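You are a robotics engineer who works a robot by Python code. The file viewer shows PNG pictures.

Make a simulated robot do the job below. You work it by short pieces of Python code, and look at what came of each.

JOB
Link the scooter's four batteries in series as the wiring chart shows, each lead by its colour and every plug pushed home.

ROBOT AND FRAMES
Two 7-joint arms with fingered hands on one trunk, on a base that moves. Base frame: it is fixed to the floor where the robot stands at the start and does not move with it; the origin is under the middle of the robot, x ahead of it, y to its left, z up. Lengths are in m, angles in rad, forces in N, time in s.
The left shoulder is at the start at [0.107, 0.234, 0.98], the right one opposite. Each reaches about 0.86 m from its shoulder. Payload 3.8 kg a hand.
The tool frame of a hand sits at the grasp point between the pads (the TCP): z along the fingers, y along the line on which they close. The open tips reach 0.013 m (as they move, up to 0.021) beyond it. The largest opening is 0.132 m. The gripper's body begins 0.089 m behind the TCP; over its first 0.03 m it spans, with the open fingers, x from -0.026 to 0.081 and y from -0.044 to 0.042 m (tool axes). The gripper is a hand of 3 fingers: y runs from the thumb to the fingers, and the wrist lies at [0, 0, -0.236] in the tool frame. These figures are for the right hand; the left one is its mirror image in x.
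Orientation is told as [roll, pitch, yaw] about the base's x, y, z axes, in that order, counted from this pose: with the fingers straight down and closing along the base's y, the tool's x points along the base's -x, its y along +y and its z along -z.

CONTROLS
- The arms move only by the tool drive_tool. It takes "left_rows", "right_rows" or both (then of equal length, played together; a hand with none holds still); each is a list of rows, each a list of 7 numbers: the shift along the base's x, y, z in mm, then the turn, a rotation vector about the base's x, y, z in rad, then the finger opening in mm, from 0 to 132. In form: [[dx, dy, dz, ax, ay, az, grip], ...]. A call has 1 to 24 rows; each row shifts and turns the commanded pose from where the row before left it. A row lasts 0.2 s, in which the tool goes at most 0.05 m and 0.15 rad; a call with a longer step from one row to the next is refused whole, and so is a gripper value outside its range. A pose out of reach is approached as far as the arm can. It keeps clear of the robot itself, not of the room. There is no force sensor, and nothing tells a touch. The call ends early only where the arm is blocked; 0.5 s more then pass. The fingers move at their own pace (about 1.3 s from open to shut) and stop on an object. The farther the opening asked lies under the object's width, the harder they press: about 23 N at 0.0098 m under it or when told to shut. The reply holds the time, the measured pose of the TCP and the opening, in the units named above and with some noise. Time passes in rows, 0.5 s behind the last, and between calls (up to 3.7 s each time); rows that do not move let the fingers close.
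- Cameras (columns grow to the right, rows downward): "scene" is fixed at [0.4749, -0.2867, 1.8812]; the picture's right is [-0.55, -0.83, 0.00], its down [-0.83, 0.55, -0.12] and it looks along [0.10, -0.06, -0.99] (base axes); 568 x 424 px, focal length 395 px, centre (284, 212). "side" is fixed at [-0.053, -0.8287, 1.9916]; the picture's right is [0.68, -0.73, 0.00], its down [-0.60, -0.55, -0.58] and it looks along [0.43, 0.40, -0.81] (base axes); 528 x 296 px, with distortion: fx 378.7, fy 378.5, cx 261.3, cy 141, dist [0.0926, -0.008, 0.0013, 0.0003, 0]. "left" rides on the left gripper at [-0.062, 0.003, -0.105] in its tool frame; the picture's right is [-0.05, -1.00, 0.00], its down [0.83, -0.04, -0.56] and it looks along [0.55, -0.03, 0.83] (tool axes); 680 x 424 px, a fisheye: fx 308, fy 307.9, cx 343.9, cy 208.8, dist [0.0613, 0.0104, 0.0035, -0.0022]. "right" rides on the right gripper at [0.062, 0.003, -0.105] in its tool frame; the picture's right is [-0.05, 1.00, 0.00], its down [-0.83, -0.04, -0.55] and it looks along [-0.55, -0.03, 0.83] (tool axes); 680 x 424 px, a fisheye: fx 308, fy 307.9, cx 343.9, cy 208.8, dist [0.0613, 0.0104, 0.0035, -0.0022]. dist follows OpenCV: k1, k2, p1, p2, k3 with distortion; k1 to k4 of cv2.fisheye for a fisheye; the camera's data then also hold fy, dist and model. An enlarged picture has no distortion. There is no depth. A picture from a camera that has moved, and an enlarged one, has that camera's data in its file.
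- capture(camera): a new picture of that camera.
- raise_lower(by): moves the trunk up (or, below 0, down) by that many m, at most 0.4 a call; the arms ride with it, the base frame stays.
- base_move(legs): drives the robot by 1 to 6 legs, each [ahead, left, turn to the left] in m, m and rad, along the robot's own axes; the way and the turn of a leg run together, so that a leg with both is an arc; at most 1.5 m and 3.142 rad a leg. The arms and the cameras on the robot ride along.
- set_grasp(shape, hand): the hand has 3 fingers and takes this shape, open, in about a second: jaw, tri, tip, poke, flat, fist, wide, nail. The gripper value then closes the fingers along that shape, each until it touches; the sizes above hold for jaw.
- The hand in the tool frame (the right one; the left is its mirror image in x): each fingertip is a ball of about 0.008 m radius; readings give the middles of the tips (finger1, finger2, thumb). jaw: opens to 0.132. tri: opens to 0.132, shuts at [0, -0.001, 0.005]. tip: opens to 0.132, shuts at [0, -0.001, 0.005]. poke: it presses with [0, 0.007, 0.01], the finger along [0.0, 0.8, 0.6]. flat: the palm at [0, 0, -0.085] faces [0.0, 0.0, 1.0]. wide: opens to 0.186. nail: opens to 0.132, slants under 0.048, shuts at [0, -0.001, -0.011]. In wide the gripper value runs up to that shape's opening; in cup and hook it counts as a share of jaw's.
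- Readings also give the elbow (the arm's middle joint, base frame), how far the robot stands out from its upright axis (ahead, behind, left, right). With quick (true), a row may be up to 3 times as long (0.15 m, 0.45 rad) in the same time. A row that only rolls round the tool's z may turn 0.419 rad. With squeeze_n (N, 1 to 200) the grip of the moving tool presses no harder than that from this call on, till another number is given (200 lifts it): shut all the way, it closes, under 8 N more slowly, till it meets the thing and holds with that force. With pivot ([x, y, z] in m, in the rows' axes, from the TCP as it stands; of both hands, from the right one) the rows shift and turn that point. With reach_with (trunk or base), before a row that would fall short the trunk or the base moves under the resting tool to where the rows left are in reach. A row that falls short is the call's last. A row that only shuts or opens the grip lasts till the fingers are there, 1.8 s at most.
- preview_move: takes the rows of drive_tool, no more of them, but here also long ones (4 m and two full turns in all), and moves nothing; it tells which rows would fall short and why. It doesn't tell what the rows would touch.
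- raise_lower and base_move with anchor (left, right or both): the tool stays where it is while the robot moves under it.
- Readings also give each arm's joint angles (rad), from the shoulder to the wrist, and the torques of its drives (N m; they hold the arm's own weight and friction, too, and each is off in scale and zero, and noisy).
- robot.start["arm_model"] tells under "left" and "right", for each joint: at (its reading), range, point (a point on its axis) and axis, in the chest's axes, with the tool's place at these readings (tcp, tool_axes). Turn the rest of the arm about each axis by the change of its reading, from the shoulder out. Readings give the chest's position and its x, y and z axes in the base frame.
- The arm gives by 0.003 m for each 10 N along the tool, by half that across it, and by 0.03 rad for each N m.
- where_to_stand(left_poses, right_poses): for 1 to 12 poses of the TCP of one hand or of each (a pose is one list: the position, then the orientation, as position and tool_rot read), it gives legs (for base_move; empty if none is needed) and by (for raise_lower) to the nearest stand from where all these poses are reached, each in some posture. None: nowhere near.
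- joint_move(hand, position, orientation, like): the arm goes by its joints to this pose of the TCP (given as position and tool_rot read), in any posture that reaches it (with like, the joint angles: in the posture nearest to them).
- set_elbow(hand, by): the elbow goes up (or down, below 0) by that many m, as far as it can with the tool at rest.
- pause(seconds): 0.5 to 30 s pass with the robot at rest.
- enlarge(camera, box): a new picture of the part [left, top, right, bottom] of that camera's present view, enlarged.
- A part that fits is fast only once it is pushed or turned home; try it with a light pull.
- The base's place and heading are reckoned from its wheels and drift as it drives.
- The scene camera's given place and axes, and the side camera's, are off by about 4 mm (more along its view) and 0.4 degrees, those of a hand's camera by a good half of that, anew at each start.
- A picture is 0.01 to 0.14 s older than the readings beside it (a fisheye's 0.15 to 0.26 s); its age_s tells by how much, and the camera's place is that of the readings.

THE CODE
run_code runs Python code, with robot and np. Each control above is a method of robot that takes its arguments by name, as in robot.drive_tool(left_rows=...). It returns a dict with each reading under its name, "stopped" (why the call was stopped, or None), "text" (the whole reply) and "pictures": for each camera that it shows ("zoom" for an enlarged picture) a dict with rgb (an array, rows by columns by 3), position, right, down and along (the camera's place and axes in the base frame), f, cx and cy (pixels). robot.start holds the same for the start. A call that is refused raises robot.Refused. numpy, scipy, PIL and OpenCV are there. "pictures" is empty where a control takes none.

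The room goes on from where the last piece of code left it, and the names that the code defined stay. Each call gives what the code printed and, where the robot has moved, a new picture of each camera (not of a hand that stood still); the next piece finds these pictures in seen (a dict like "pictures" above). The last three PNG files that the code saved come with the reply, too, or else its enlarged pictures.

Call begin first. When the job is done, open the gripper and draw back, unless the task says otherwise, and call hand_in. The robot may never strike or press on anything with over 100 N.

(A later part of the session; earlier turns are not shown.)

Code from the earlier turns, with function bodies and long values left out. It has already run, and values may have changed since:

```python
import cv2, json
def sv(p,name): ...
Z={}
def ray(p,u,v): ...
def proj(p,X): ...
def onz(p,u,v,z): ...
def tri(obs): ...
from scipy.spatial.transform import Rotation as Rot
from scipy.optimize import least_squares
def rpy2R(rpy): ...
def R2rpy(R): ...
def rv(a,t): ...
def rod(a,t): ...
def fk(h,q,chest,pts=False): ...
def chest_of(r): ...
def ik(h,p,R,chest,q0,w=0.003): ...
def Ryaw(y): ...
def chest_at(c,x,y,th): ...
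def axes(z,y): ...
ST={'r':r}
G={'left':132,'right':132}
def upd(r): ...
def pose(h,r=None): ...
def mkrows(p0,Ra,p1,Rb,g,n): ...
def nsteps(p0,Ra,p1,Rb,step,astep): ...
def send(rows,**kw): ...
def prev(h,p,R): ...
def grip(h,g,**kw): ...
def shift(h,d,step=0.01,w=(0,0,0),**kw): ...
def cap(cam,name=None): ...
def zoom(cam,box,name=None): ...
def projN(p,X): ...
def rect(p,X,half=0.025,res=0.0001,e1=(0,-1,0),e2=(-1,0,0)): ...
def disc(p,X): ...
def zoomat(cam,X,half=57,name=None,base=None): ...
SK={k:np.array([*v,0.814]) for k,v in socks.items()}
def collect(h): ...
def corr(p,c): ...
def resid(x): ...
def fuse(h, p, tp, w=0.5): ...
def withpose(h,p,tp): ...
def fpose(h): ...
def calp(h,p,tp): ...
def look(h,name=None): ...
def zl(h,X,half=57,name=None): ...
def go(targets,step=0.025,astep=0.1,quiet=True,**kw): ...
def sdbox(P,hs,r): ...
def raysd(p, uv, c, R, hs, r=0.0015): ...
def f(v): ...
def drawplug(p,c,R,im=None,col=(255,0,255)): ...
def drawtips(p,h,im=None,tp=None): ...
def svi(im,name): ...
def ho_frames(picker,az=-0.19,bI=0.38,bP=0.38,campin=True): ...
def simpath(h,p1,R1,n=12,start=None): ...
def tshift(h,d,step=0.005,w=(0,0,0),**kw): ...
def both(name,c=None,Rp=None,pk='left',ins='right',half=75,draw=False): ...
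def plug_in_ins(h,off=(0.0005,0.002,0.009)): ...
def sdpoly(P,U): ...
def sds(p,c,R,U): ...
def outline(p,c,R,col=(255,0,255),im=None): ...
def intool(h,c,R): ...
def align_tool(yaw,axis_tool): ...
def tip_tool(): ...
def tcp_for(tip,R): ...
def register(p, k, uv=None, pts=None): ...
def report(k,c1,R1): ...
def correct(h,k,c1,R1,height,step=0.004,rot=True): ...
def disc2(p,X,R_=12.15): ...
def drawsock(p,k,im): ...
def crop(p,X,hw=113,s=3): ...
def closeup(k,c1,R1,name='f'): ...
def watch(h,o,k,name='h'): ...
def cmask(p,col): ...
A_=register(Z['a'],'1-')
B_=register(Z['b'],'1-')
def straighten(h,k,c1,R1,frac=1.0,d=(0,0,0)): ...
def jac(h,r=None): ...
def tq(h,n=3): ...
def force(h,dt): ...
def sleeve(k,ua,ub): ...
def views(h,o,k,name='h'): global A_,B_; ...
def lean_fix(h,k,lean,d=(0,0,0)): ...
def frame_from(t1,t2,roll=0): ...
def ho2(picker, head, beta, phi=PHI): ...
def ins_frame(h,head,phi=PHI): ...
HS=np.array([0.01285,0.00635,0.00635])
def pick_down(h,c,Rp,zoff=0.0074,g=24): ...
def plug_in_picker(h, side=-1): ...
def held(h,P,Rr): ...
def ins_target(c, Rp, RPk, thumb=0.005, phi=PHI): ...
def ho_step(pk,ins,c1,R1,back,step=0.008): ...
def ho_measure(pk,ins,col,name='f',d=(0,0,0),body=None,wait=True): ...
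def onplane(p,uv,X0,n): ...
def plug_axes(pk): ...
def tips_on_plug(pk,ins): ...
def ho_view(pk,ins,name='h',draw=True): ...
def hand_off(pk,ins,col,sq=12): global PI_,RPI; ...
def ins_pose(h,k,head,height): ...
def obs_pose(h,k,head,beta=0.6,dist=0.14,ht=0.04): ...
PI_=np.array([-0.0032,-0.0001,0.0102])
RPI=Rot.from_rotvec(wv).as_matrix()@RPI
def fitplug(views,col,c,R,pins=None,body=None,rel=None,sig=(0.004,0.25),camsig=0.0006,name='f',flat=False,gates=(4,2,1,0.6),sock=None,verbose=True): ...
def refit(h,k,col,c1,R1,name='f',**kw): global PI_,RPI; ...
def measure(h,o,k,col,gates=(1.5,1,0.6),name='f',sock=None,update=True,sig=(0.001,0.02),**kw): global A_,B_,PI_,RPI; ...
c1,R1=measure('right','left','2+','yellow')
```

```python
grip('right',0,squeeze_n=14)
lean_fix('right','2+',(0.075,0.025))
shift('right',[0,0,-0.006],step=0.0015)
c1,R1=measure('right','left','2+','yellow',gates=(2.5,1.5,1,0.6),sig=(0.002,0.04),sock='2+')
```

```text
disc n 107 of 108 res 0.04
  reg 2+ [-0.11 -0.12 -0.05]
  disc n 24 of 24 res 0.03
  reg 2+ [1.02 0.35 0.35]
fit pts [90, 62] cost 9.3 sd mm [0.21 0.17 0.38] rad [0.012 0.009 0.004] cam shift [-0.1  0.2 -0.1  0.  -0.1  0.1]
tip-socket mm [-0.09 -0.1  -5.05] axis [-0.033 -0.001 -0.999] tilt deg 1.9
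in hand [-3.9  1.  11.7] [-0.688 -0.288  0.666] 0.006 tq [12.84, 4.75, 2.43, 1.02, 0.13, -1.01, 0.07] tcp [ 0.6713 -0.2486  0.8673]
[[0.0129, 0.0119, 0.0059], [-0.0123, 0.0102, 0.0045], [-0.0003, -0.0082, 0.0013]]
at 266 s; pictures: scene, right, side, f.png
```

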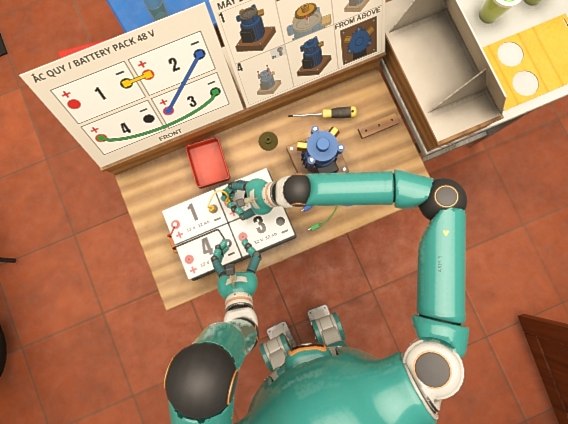

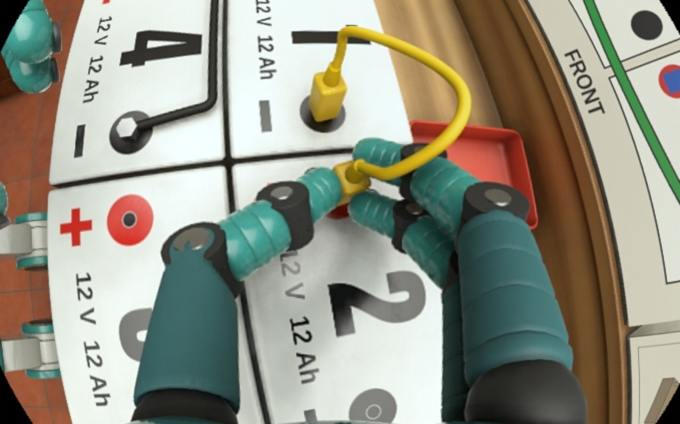

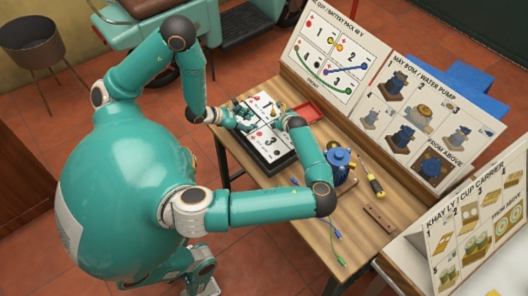

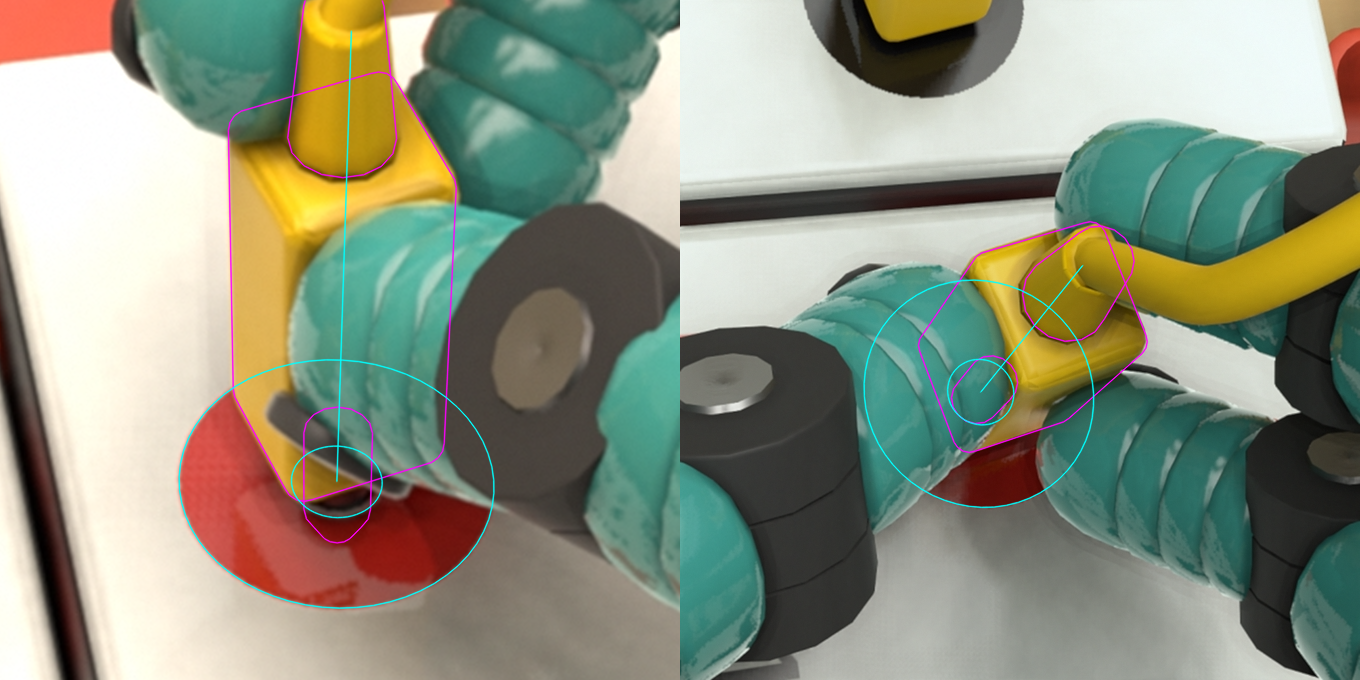

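```python
lean_fix('right','2+',(0.035,0.0))
shift('right',[0,0,-0.006],step=0.0015)
c1,R1=measure('right','left','2+','yellow',gates=(2.5,1.5,1,0.6),sig=(0.002,0.04),sock='2+')
```

```text
disc n 78 of 78 res 0.03
  reg 2+ [-0.47  0.24 -0.49]
  disc n 25 of 26 res 0.04
  reg 2+ [ 0.96 -0.4   0.24]
fit pts [79, 59] cost 8.3 sd mm [0.21 0.17 0.39] rad [0.013 0.011 0.004] cam shift [-0.1  0.3 -0.1  0.1 -0.1  0.1]
tip-socket mm [ -0.23  -0.16 -10.24] axis [-0.024 -0.004 -1.   ] tilt deg 1.4
in hand [-4.   1.2 11.9] [-0.692 -0.308  0.652] 0.0063 tq [11.79, 4.68, 2.03, 1.0, 0.19, -1.18, 0.16] tcp [ 0.6705 -0.2478  0.8623]
[[0.0113, 0.0125, 0.0059], [-0.0123, 0.0102, 0.0045], [-0.0003, -0.0082, 0.0013]]
at 268 s; pictures: scene, right, side, f.png
```

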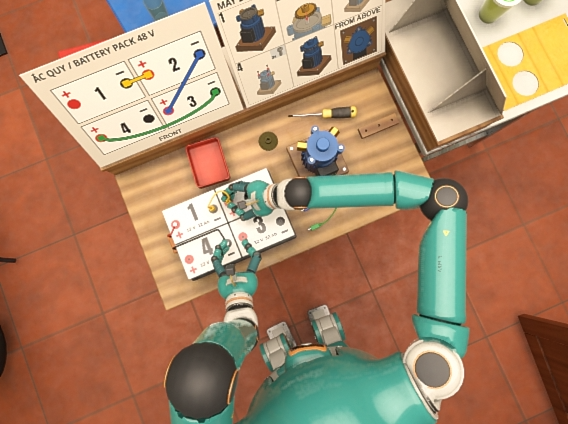

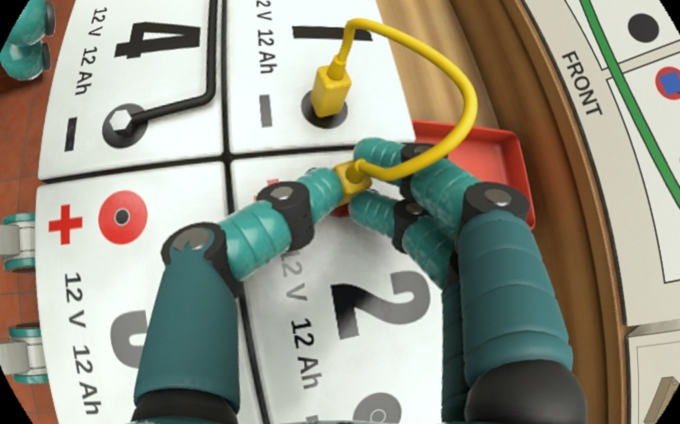

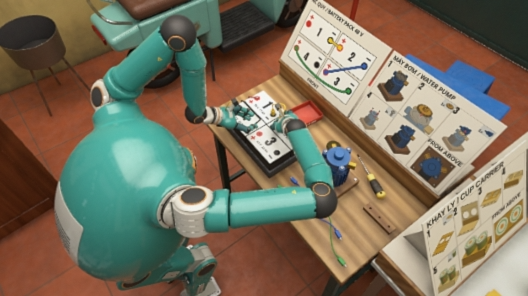

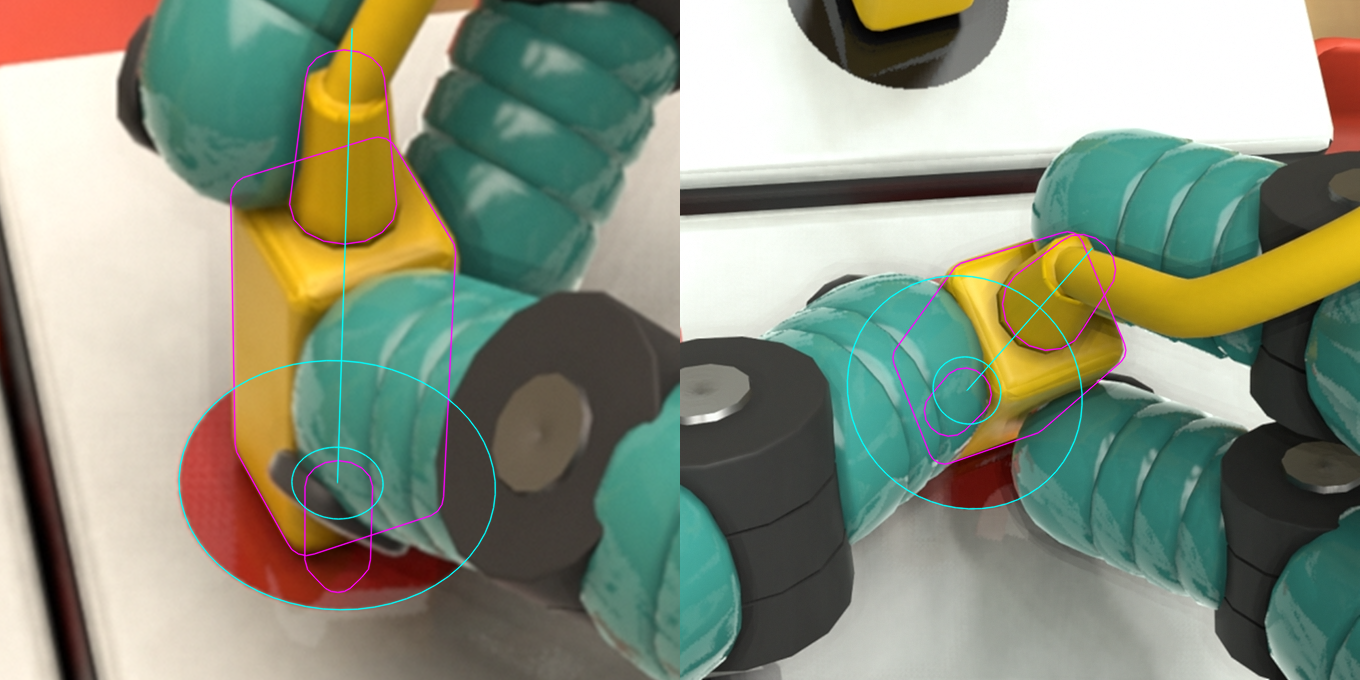

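```python
shift('right',[0,0,-0.002],step=0.001)
c1,R1=measure('right','left','2+','yellow',sock='2+',name='f0')
shift('right',[0,0,0.006],step=0.002); print(tq('right',1))
grip('right',16); grip('right',32)
shift('right',[0,0,0.004],step=0.002)
tshift('right',[0,0,-0.06],step=0.008)
upd(robot.pause(seconds=1))
def seated(k,col,hs=('left','right'),R=None,name='f',c=None):
    V=[]
    for h in hs:
        z=zl(h,SK[k]+[0,0,0.015],half=57)
        V.append(register(z,k))
    best=None
    for ro in ([0,0.5,1.0] if R is None else [None]):
        Rg=R if ro is None else np.c_[[0,0,-1.],[np.cos(ro),np.sin(ro),0],np.cross([0,0,-1.],[np.cos(ro),np.sin(ro),0])]
        c1,R1=fitplug(V,col,SK[k]+[0,0,0.013],Rg,camsig=0.0002,gates=(2.5,1.5,1,0.6),name=None,sock=k,sig=(0.002,0.3),verbose=False)
        sc=0
        for p in V:
            m,_=cmask(p,col); cs,_=cv2.findContours(m,cv2.RETR_EXTERNAL,cv2.CHAIN_APPROX_NONE); U=np.vstack([q[:,0] for q in cs])[::2]+0.5
            b,rl,pn=sds(p,c1,R1,U); sc+=(abs(np.minimum(b,rl))<0.25).sum()
        if best is None or sc>best[0]: best=(sc,c1,R1)
    sc,c1,R1=best; print(k,'score',sc,'front face over the top mm',round((c1[2]+R1[2,0]*HS[0]-SK[k][2])*1000,2)); report(k,c1,R1)
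    im=[]
    for p in V:
        a=crop(p,SK[k]+[0,0,0.014],170,2); im.append(drawsock(a,k,outline(a,c1,R1)))
    svi(np.hstack(im),name); return c1,R1
seated('2+','yellow',R=R1,name='f1'); seated('1-','yellow',name='f2');
```

```text
disc n 78 of 79 res 0.03
  reg 2+ [-0.63 -0.1  -0.51]
  disc n 17 of 17 res 0.04
  reg 2+ [ 0.98 -0.08  0.3 ]
fit pts [79, 63] cost 10.7 sd mm [0.2  0.16 0.37] rad [0.012 0.01  0.004] cam shift [-0.1  0.3 -0.1  0.1 -0.1  0.1]
tip-socket mm [ -0.24  -0.15 -10.23] axis [-0.025 -0.002 -1.   ] tilt deg 1.4
in hand [-3.9  1.1 11.7] [-0.692 -0.311  0.651] 0.0063 tq [10.48, 4.93, 1.25, 0.32, 0.06, -1.44, 0.15] tcp [ 0.6706 -0.2481  0.862 ]
[[0.0113, 0.0125, 0.0059], [-0.0123, 0.0102, 0.0045], [-0.0003, -0.0082, 0.0013]]
[14.9   4.84  4.23  1.32  0.17 -0.55  0.08]
  disc n 130 of 130 res 0.04
  reg 2+ [0.64 0.19 0.48]
  disc n 127 of 127 res 0.03
  reg 2+ [ 1.1  -0.15  0.38]
2+ score 347 front face over the top mm -0.3
tip-socket mm [  0.48  -0.1  -10.24] axis [ 0.007 -0.002 -1.   ] tilt deg 0.4
  disc n 138 of 138 res 0.06
  reg 1- [0.53 0.06 0.46]
  disc n 129 of 129 res 0.04
  reg 1- [ 1.1  -0.2   0.36]
1- score 463 front face over the top mm 0.81
tip-socket mm [ 0.03 -0.52 -9.12] axis [-0.004 -0.063 -0.998] tilt deg 3.6
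at 276 s; pictures: scene, right, side, f0.png, f1.png, f2.png
```

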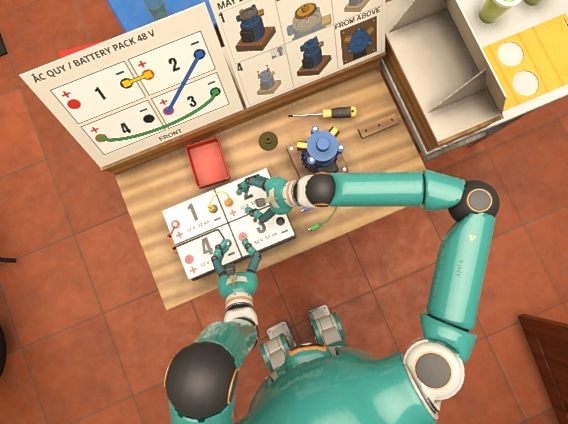

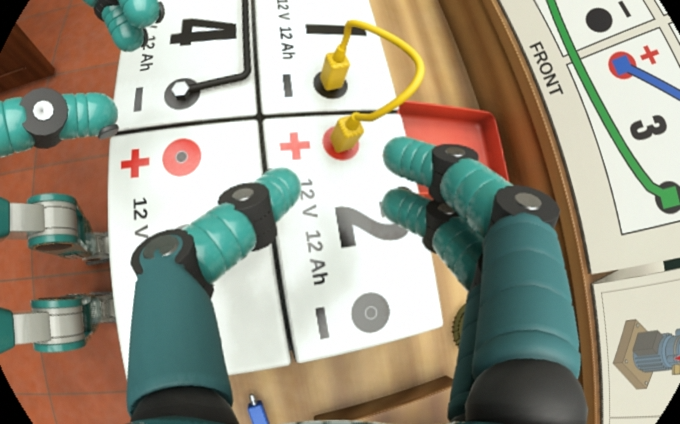

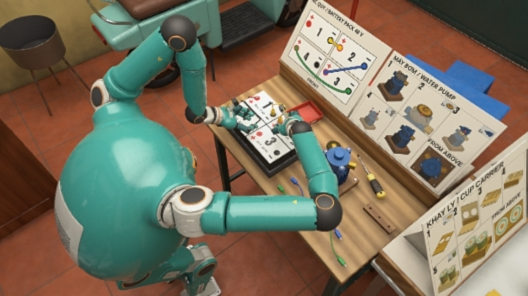

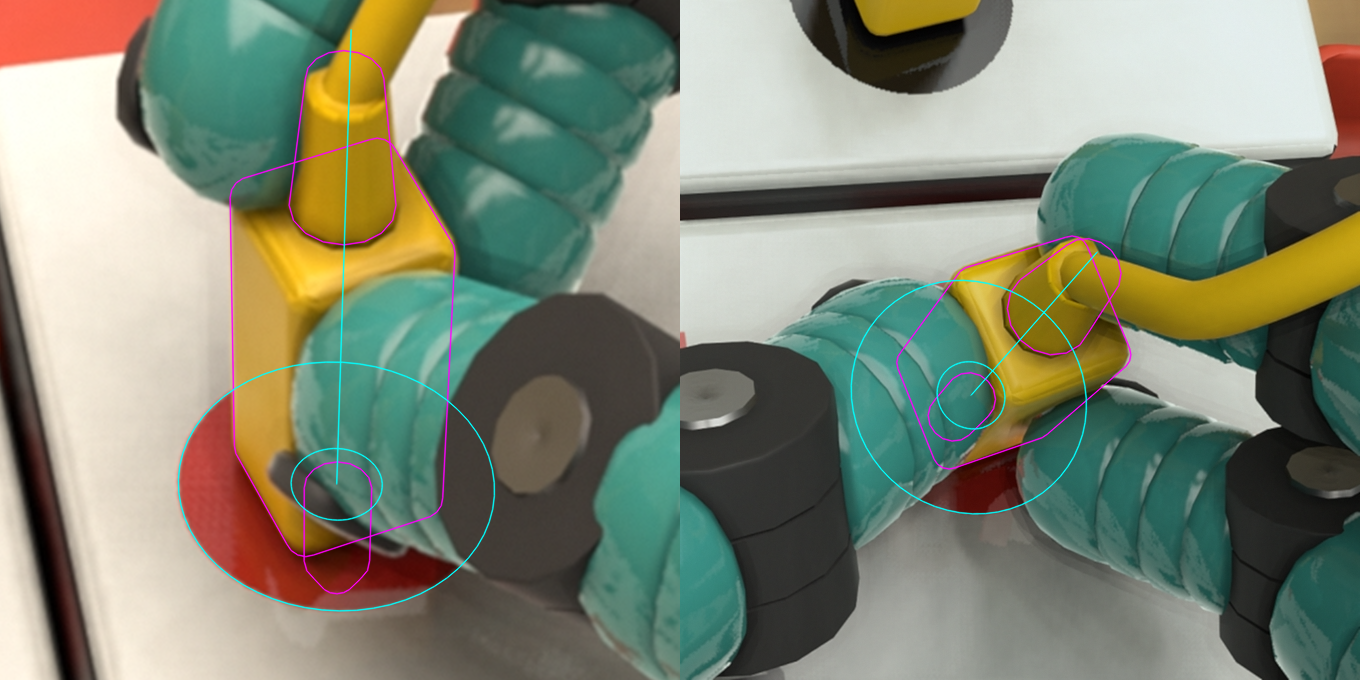

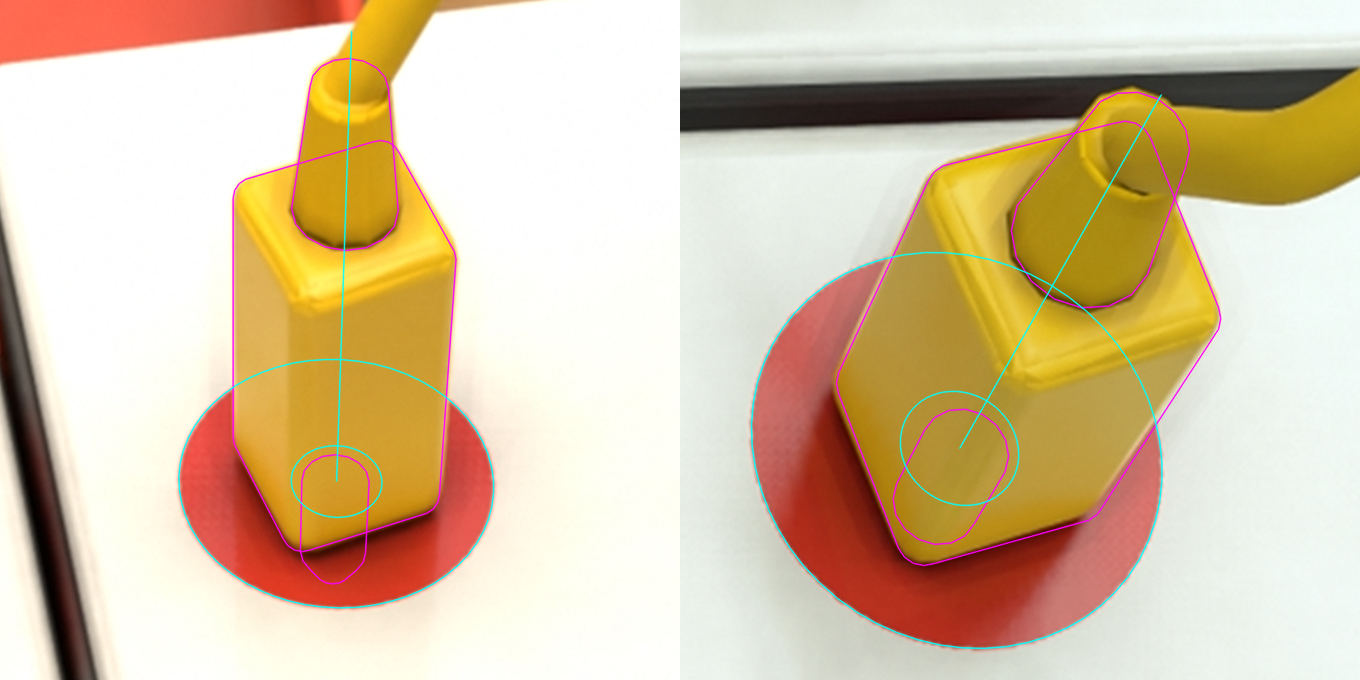

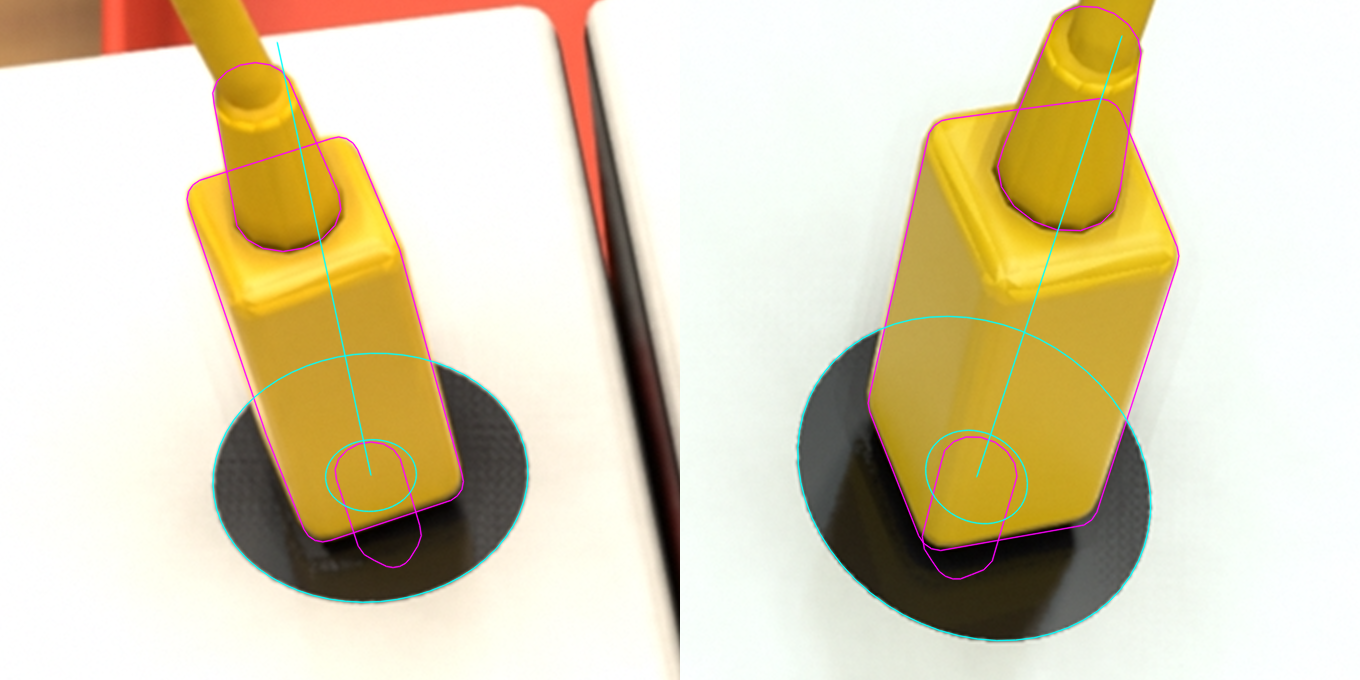

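```python
cA,RA=seated('1-','yellow',name=None or 'f2'); print(RA)
azs=[np.arctan2(RA[1,j],RA[0,j]) for j in (1,2)]; print(azs)
def nearest_head(Rp,want):
    az=np.arctan2(Rp[1,1],Rp[0,1]); return az+np.round((want-az)/(np.pi/2))*np.pi/2
hd=nearest_head(RA,-1.6); print('head',hd)
def regrip_pose(h,c,head,phi=np.radians(55),up=0.0055):
    R=ins_frame(h,head,phi); return c+np.array([0,0,up])-R[:,2]*0.005,R
pg,Rg=regrip_pose('left',cA,hd)
tshift('right',[0,0,-0.04],step=0.015)
print(prev('left',[0.60,-0.12,1.0],ins_frame('left',-0.9,0.7)))
go({'left':([0.60,-0.12,1.0],ins_frame('left',-0.9,0.7))},quiet=False)
print(prev('left',pg-Rg[:,2]*0.07,Rg))
```

```text
disc n 138 of 138 res 0.05
  reg 1- [0.53 0.06 0.47]
  disc n 129 of 129 res 0.04
  reg 1- [ 1.1  -0.2   0.36]
1- score 472 front face over the top mm 0.84
tip-socket mm [ 0.03 -0.5  -9.09] axis [-0.003 -0.061 -0.998] tilt deg 3.5
[[-0.0034  0.9999 -0.0157]
 [-0.0614 -0.0159 -0.998 ]
 [-0.9981 -0.0025  0.0614]]
[np.float64(-0.015887622363680055), np.float64(-1.5865329596170954)]
head -1.5866839491585767
left hand would fall short: row 1, 2, 3, 4, 5 (row 1: joint 1, 3, 4 at its end (1 is at the shoulder); short by 0.024 m and 0.105 rad; another posture of the arm reaches the last pose; with reach_with the robot looks for a place from which the rows are in reach)
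left fingertips at the last pose, as now bent (base frame): [[0.626, -0.115, 1.004], [0.614, -0.101, 0.989], [0.581, -0.138, 0.997]]
left at [ 0.5654 -0.2012  0.911 ] err mm [-34.6 -81.2 -89. ] rad [-0.156 -0.206  0.476] q [2.92, 0.26, -2.56, 2.51, -2.75, 1.06, 1.53] open 0.031
left hand would fall short: row 1, 2, 3, 4, 5, 6, 7, 8, 9, 10 (row 1: joint 3, 4, 5 at its end (1 is at the shoulder); short by 0.007 m and 0.052 rad; another posture of the arm reaches the last pose; with reach_with the robot looks for a place from which the rows are in reach)
left fingertips at the last pose, as now bent (base frame): [[0.71, -0.149, 0.906], [0.71, -0.135, 0.886], [0.661, -0.14, 0.896]]
at 278 s; pictures: scene, right, side, f2.png
```

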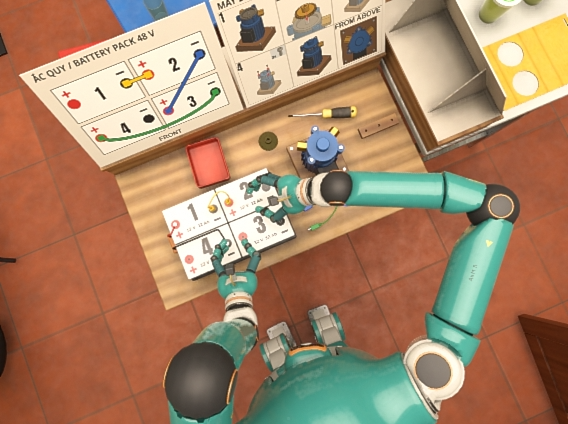

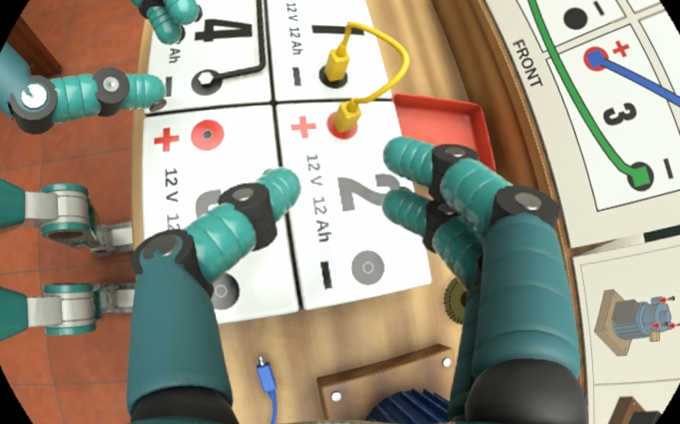

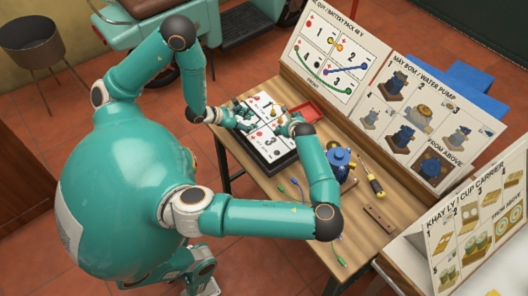

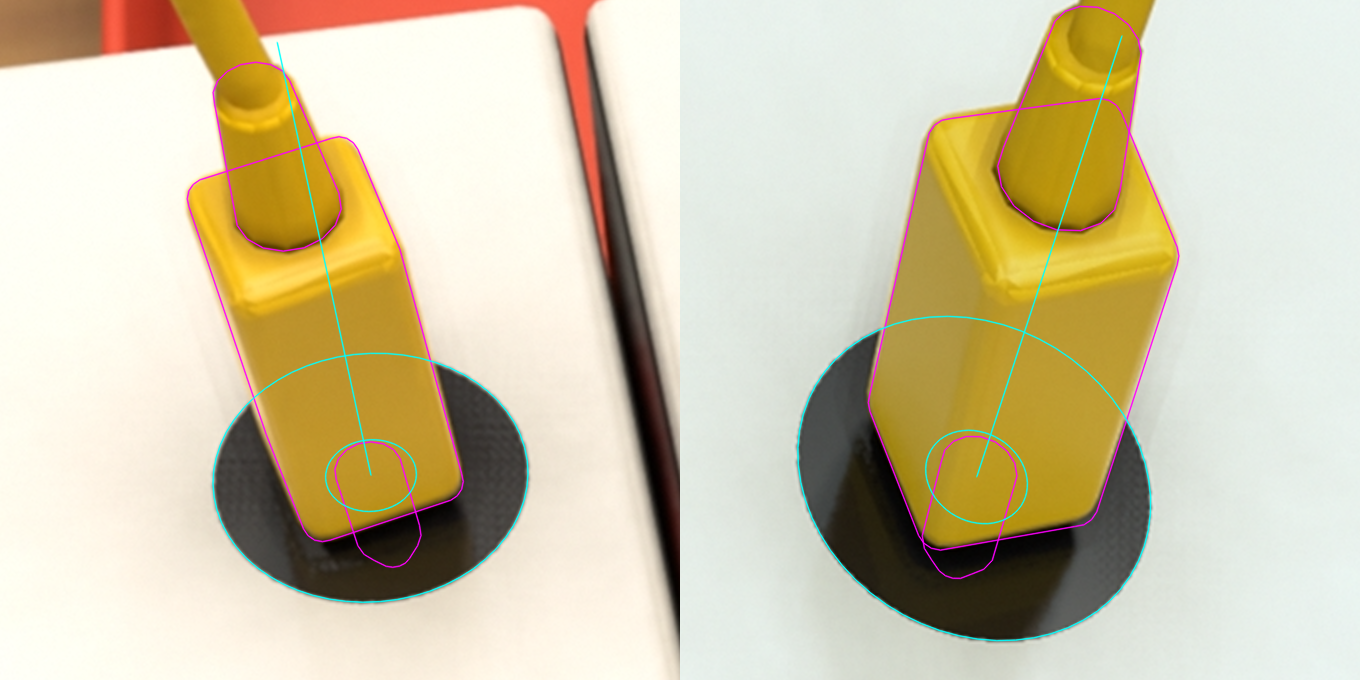

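```python
def prev(h,p,R):
    p0,Ra=pose(h); n=min(24,nsteps(p0,Ra,p,R,0.03,0.12))
    return robot.preview_move(**{h+'_rows':mkrows(p0,Ra,p,R,G[h],n)})['text'].split('\n')[0]
_go=go
def go(targets,check=True,**kw):
    if check:
        for h,(p,R) in targets.items():
            p0,Ra=pose(h); t=prev(h,p0 if p is None else np.array(p,float),Ra if R is None else R)
            if 'every row' not in t: raise RuntimeError(h+': '+t)
    return _go(targets,**kw)
go({'left':([0.585,-0.19,0.98],ins_frame('left',-0.4,0.3))},quiet=False)
r=upd(robot.set_elbow(hand='left',by=-0.1)); print(r['left_joint angles'],r['left_elbow'],r['stopped'])
print(prev('left',[0.66,-0.11,0.99],ins_frame('left',-1.3,0.6)))
```

```text
left at [ 0.5844 -0.1901  0.9797] err mm [-0.6 -0.1 -0.3] rad [-0.001 -0.003  0.002] q [2.83, 0.92, -2.17, 2.05, -1.21, 0.87, -0.37] open 0.031
[2.353, 1.04, -1.585, 2.063, -1.48, 1.29, -0.255] [0.5135, 0.1329, 1.2478] None
every row is in reach
at 281 s; pictures: scene, left, side
```

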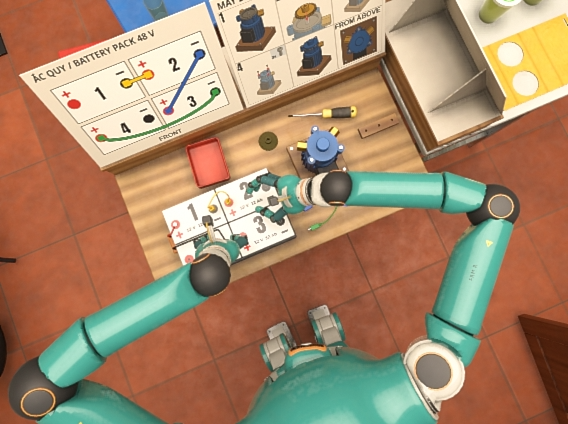

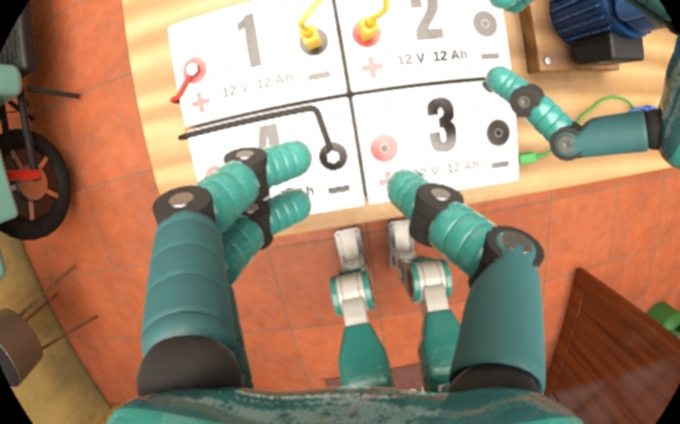

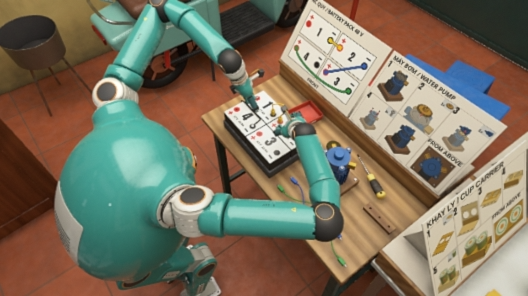

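```python
G['left']=30
go({'left':([0.66,-0.11,0.99],ins_frame('left',-1.3,0.6))})
go({'left':(pg-Rg[:,2]*0.07,Rg)},quiet=False)
go({'left':(pg-Rg[:,2]*0.025,Rg)},step=0.008,quiet=False)
upd(robot.pause(seconds=0.5))
def reg_off(h,k):
    z=zl(h,SK[k]+[0,0,0.015],half=70); q=register(z,k); return q['position']-z['position'],q
e,q=reg_off('left','1-')
pc,Rc=fpose('left'); shift('left',pg-(pc+e),step=0.005)
upd(robot.pause(seconds=0.5))
e,q=reg_off('left','1-')
def tips_world(h,k,head,e=np.zeros(3)):
    p,R=fpose(h); hd=np.array([np.cos(head),np.sin(head),0]); lf=np.array([-hd[1],hd[0],0])
    print('tips (height, along, left) mm',[np.round(np.array([v[2],v@hd,v@lf])*1000,1).tolist() for v in [p+e+R@np.array(t)-SK[k] for t in ST['r'][h+'_fingertips']]])
tips_world('left','1-',hd,e)
zb=zl('right',SK['1-']+[0,0,0.015],half=57); svi(np.hstack([outline(q,cA,RA),drawtips(zb,'left')]),'h')
```

```text
left at [ 0.6857 -0.1396  0.903 ] err mm [-0.9 -2.   1.2] rad [-0.002  0.003 -0.005] q [1.53, 1.33, -1.22, 1.66, -0.7, 0.77, -2.74] open 0.0298
left at [ 0.6862 -0.1739  0.8749] err mm [ 0.1  0.6 -1.1] rad [ 0.008 -0.001  0.005] q [1.59, 1.25, -1.31, 1.66, -0.74, 0.67, -2.7] open 0.0298
  disc n 136 of 136 res 0.04
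  reg 1- [-0.65 -0.04  0.05]
  disc n 133 of 133 res 0.03
  reg 1- [-0.59 -0.48  0.24]
tips (height, along, left) mm [[29.7, 6.1, 24.3], [10.7, -7.8, 24.6], [20.7, -2.0, -22.5]]
at 289 s; pictures: scene, left, side, h.png
```

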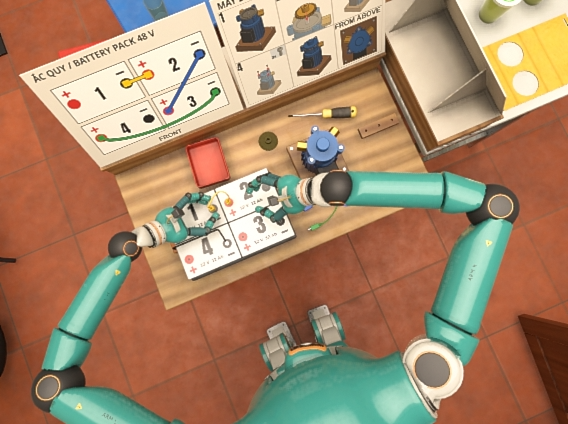

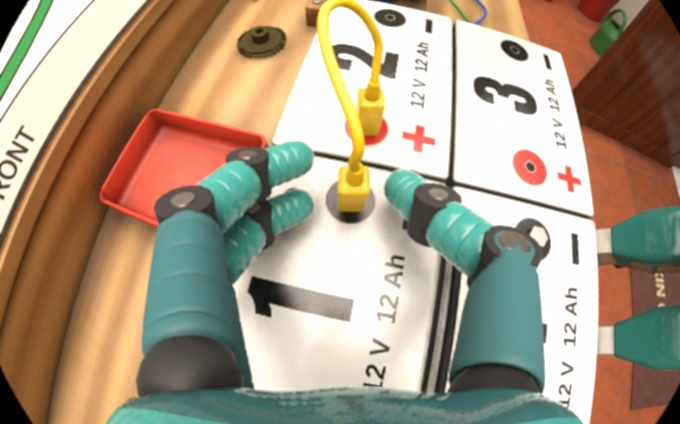

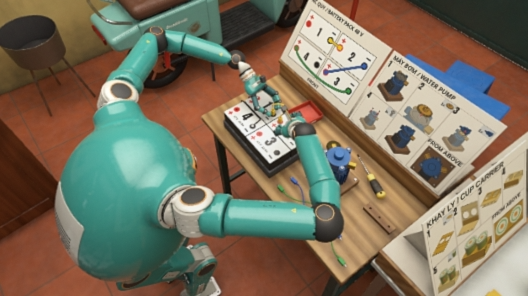

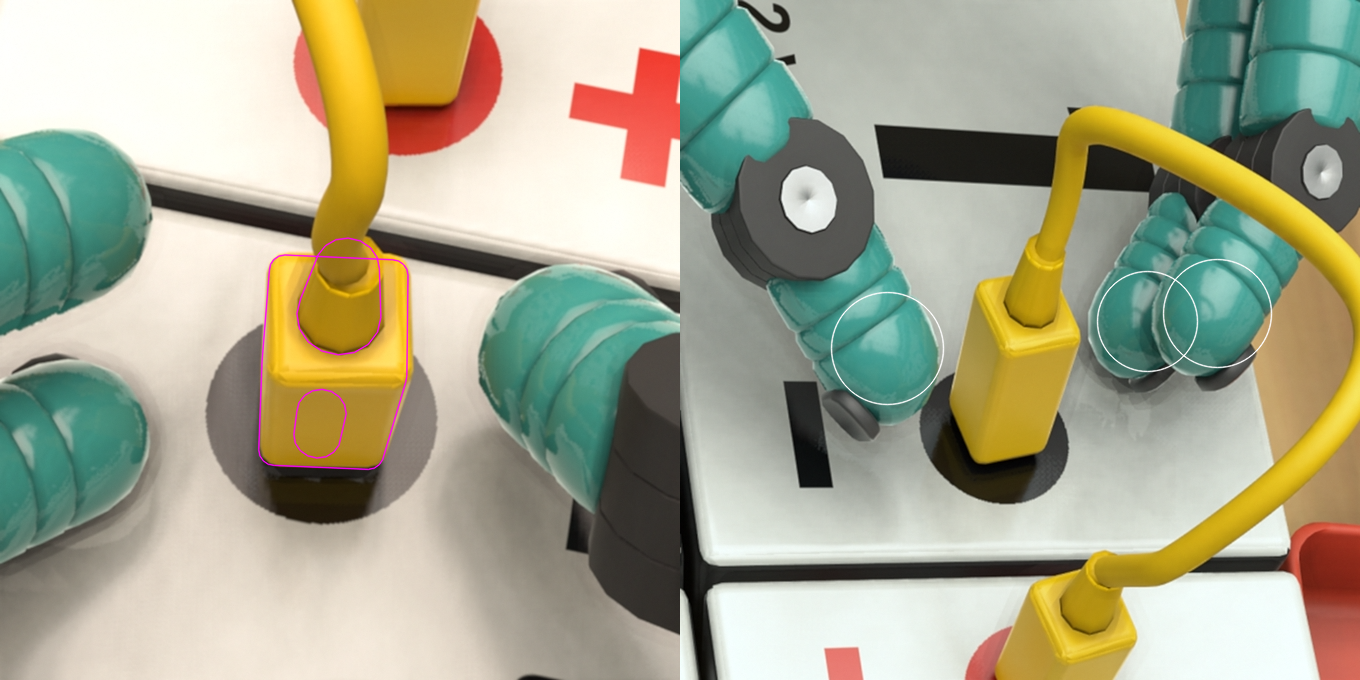

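```python
shift('left',[-0.0007,0,-0.0003])
r=grip('left',0,squeeze_n=12); r=upd(robot.pause(seconds=0.5)); print(r['left_opening'],r['left_fingertips'],r['left_joint torques'])
PI_,RPI=intool('left',cA-e,RA)
c1,R1=measure('left','right','1-','yellow',sock='1-',sig=(0.002,0.05),gates=(2,1,0.6),name='f0')
lean_fix('left','1-',(-R1[0,0],-R1[1,0]))
shift('left',[0,0,-0.007],step=0.0015)
c1,R1=measure('left','right','1-','yellow',sock='1-',sig=(0.002,0.05),gates=(2,1,0.6))
```

```text
0.0088 [[-0.0123, 0.0101, 0.0057], [0.0113, 0.0111, 0.0049], [0.0, -0.013, 0.0043]] [16.01, 6.85, 9.03, -1.05, 0.74, -0.16, -0.24]
  disc n 97 of 104 res 0.04
  reg 1- [ 1.03 -0.22  0.34]
  disc n 58 of 61 res 0.03
  reg 1- [ 0.62 -0.66  0.24]
fit pts [97, 132] cost 16.5 sd mm [0.17 0.18 0.33] rad [0.009 0.005 0.003] cam shift [ 0.   0.2  0.  -0.  -0.4 -0. ]
tip-socket mm [-0.06 -0.47 -8.25] axis [-0.013 -0.077 -0.997] tilt deg 4.5
in hand [ 3.8 -0.4  6.8] [ 0.768 -0.014  0.64 ] 0.0088 tq [16.47, 7.12, 8.67, -0.6, 0.64, -0.16, -0.19] tcp [ 0.6856 -0.1947  0.8608]
[[-0.0123, 0.0101, 0.0057], [0.0113, 0.0111, 0.0049], [0.0, -0.013, 0.0043]]
  disc n 86 of 93 res 0.04
  reg 1- [ 0.89 -0.23  0.26]
  disc n 59 of 62 res 0.06
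  reg 1- [ 0.1  -0.26  0.08]
fit pts [87, 129] cost 15.8 sd mm [0.17 0.18 0.35] rad [0.009 0.005 0.004] cam shift [-0.1  0.2  0.  -0.  -0.2 -0. ]
tip-socket mm [ 0.07 -0.14 -8.49] axis [ 0.001 -0.016 -1.   ] tilt deg 0.9
in hand [ 3.  -0.5  5.3] [ 0.764 -0.022  0.645] 0.0083 tq [11.87, 6.0, 3.62, -0.95, -0.36, 0.62, -0.21] tcp [ 0.6859 -0.1973  0.8596]
[[-0.0123, 0.0101, 0.0057], [0.0113, 0.0111, 0.0049], [-0.0002, -0.0139, 0.0042]]
at 295 s; pictures: scene, left, side, f0.png, f.png
```

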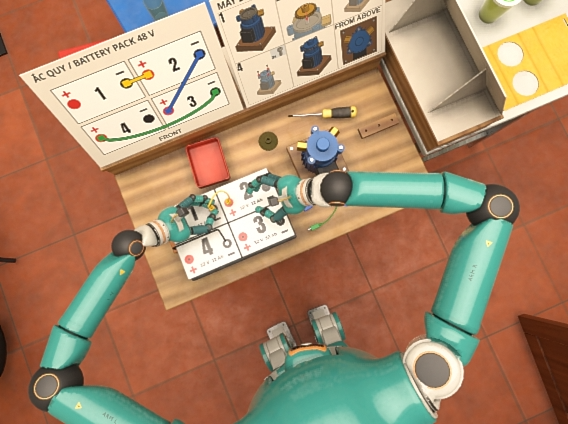

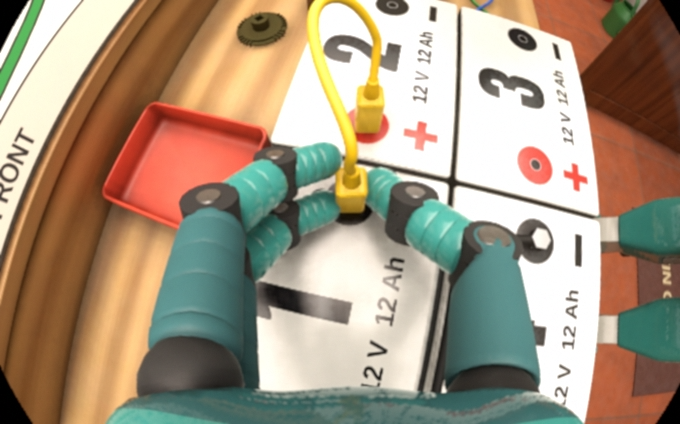

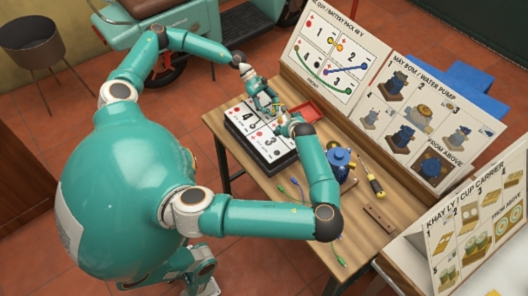

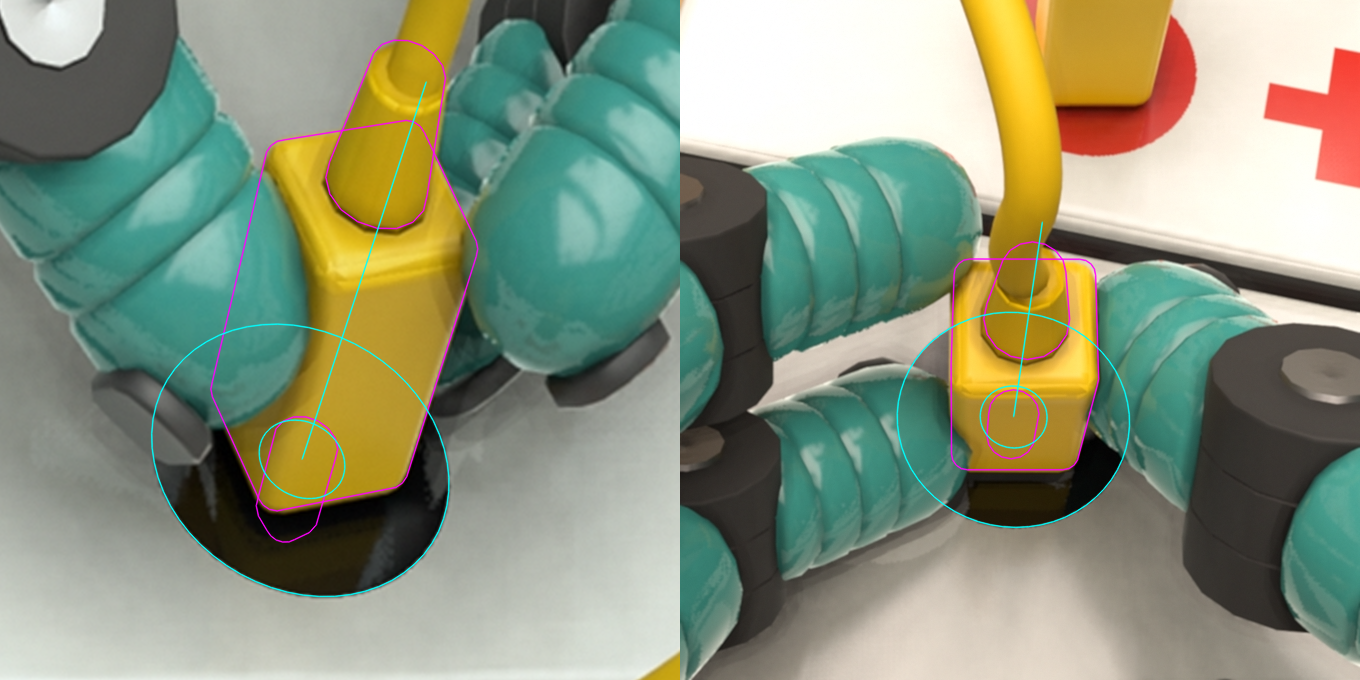

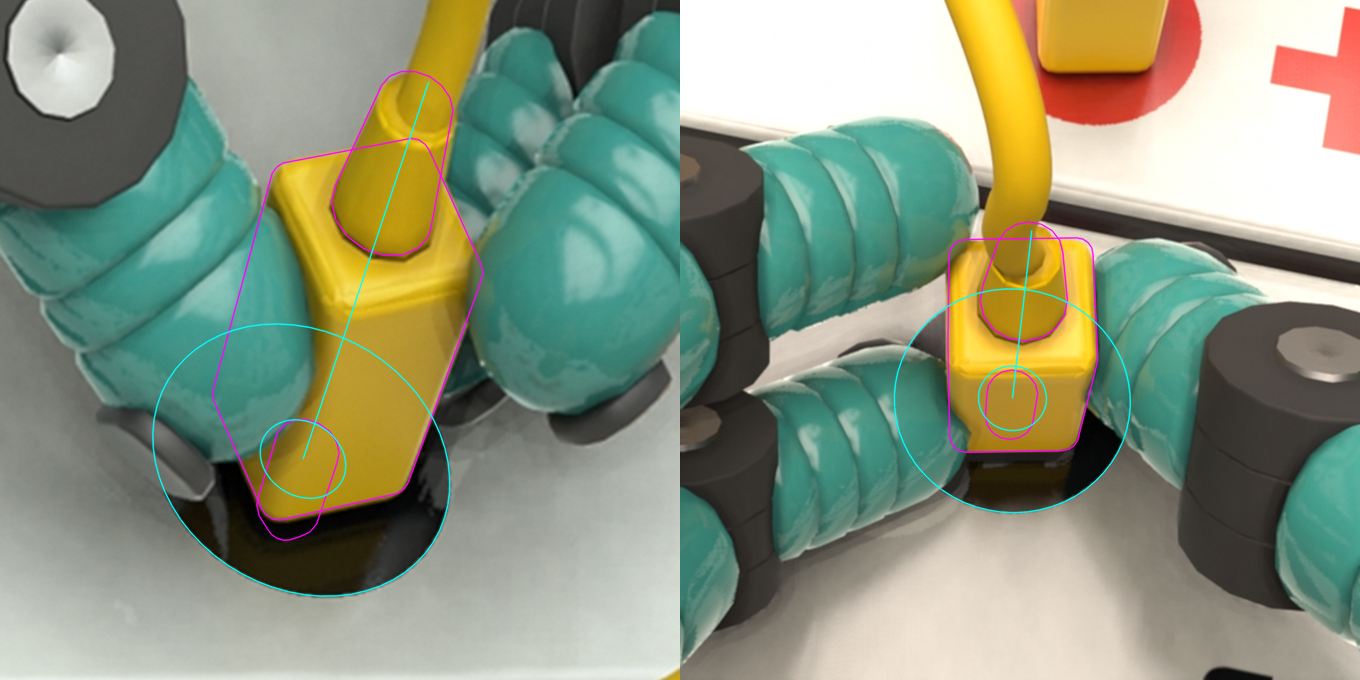

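```python
shift('left',[0,0,0.004],step=0.002)
grip('left',19)
shift('left',[0,0,0.0058],step=0.002)
upd(robot.pause(seconds=0.5))
e,q=reg_off('left','1-'); tips_world('left','1-',hd,e)
cA,RA=seated('1-','yellow',R=R1,name='f0')
```

```text
disc n 110 of 110 res 0.05
  reg 1- [-0.59 -0.32  0.12]
tips (height, along, left) mm [[30.6, 8.7, 16.7], [11.5, -6.4, 18.3], [20.8, 1.3, -19.1]]
  disc n 110 of 110 res 0.05
  reg 1- [-0.57 -0.33  0.12]
  disc n 102 of 103 res 0.03
  reg 1- [ 0.98 -0.32  0.25]
1- score 508 front face over the top mm 1.17
tip-socket mm [ 0.04 -0.26 -8.77] axis [ 0.012 -0.033 -0.999] tilt deg 2.0
at 298 s; pictures: scene, left, side, f0.png
```

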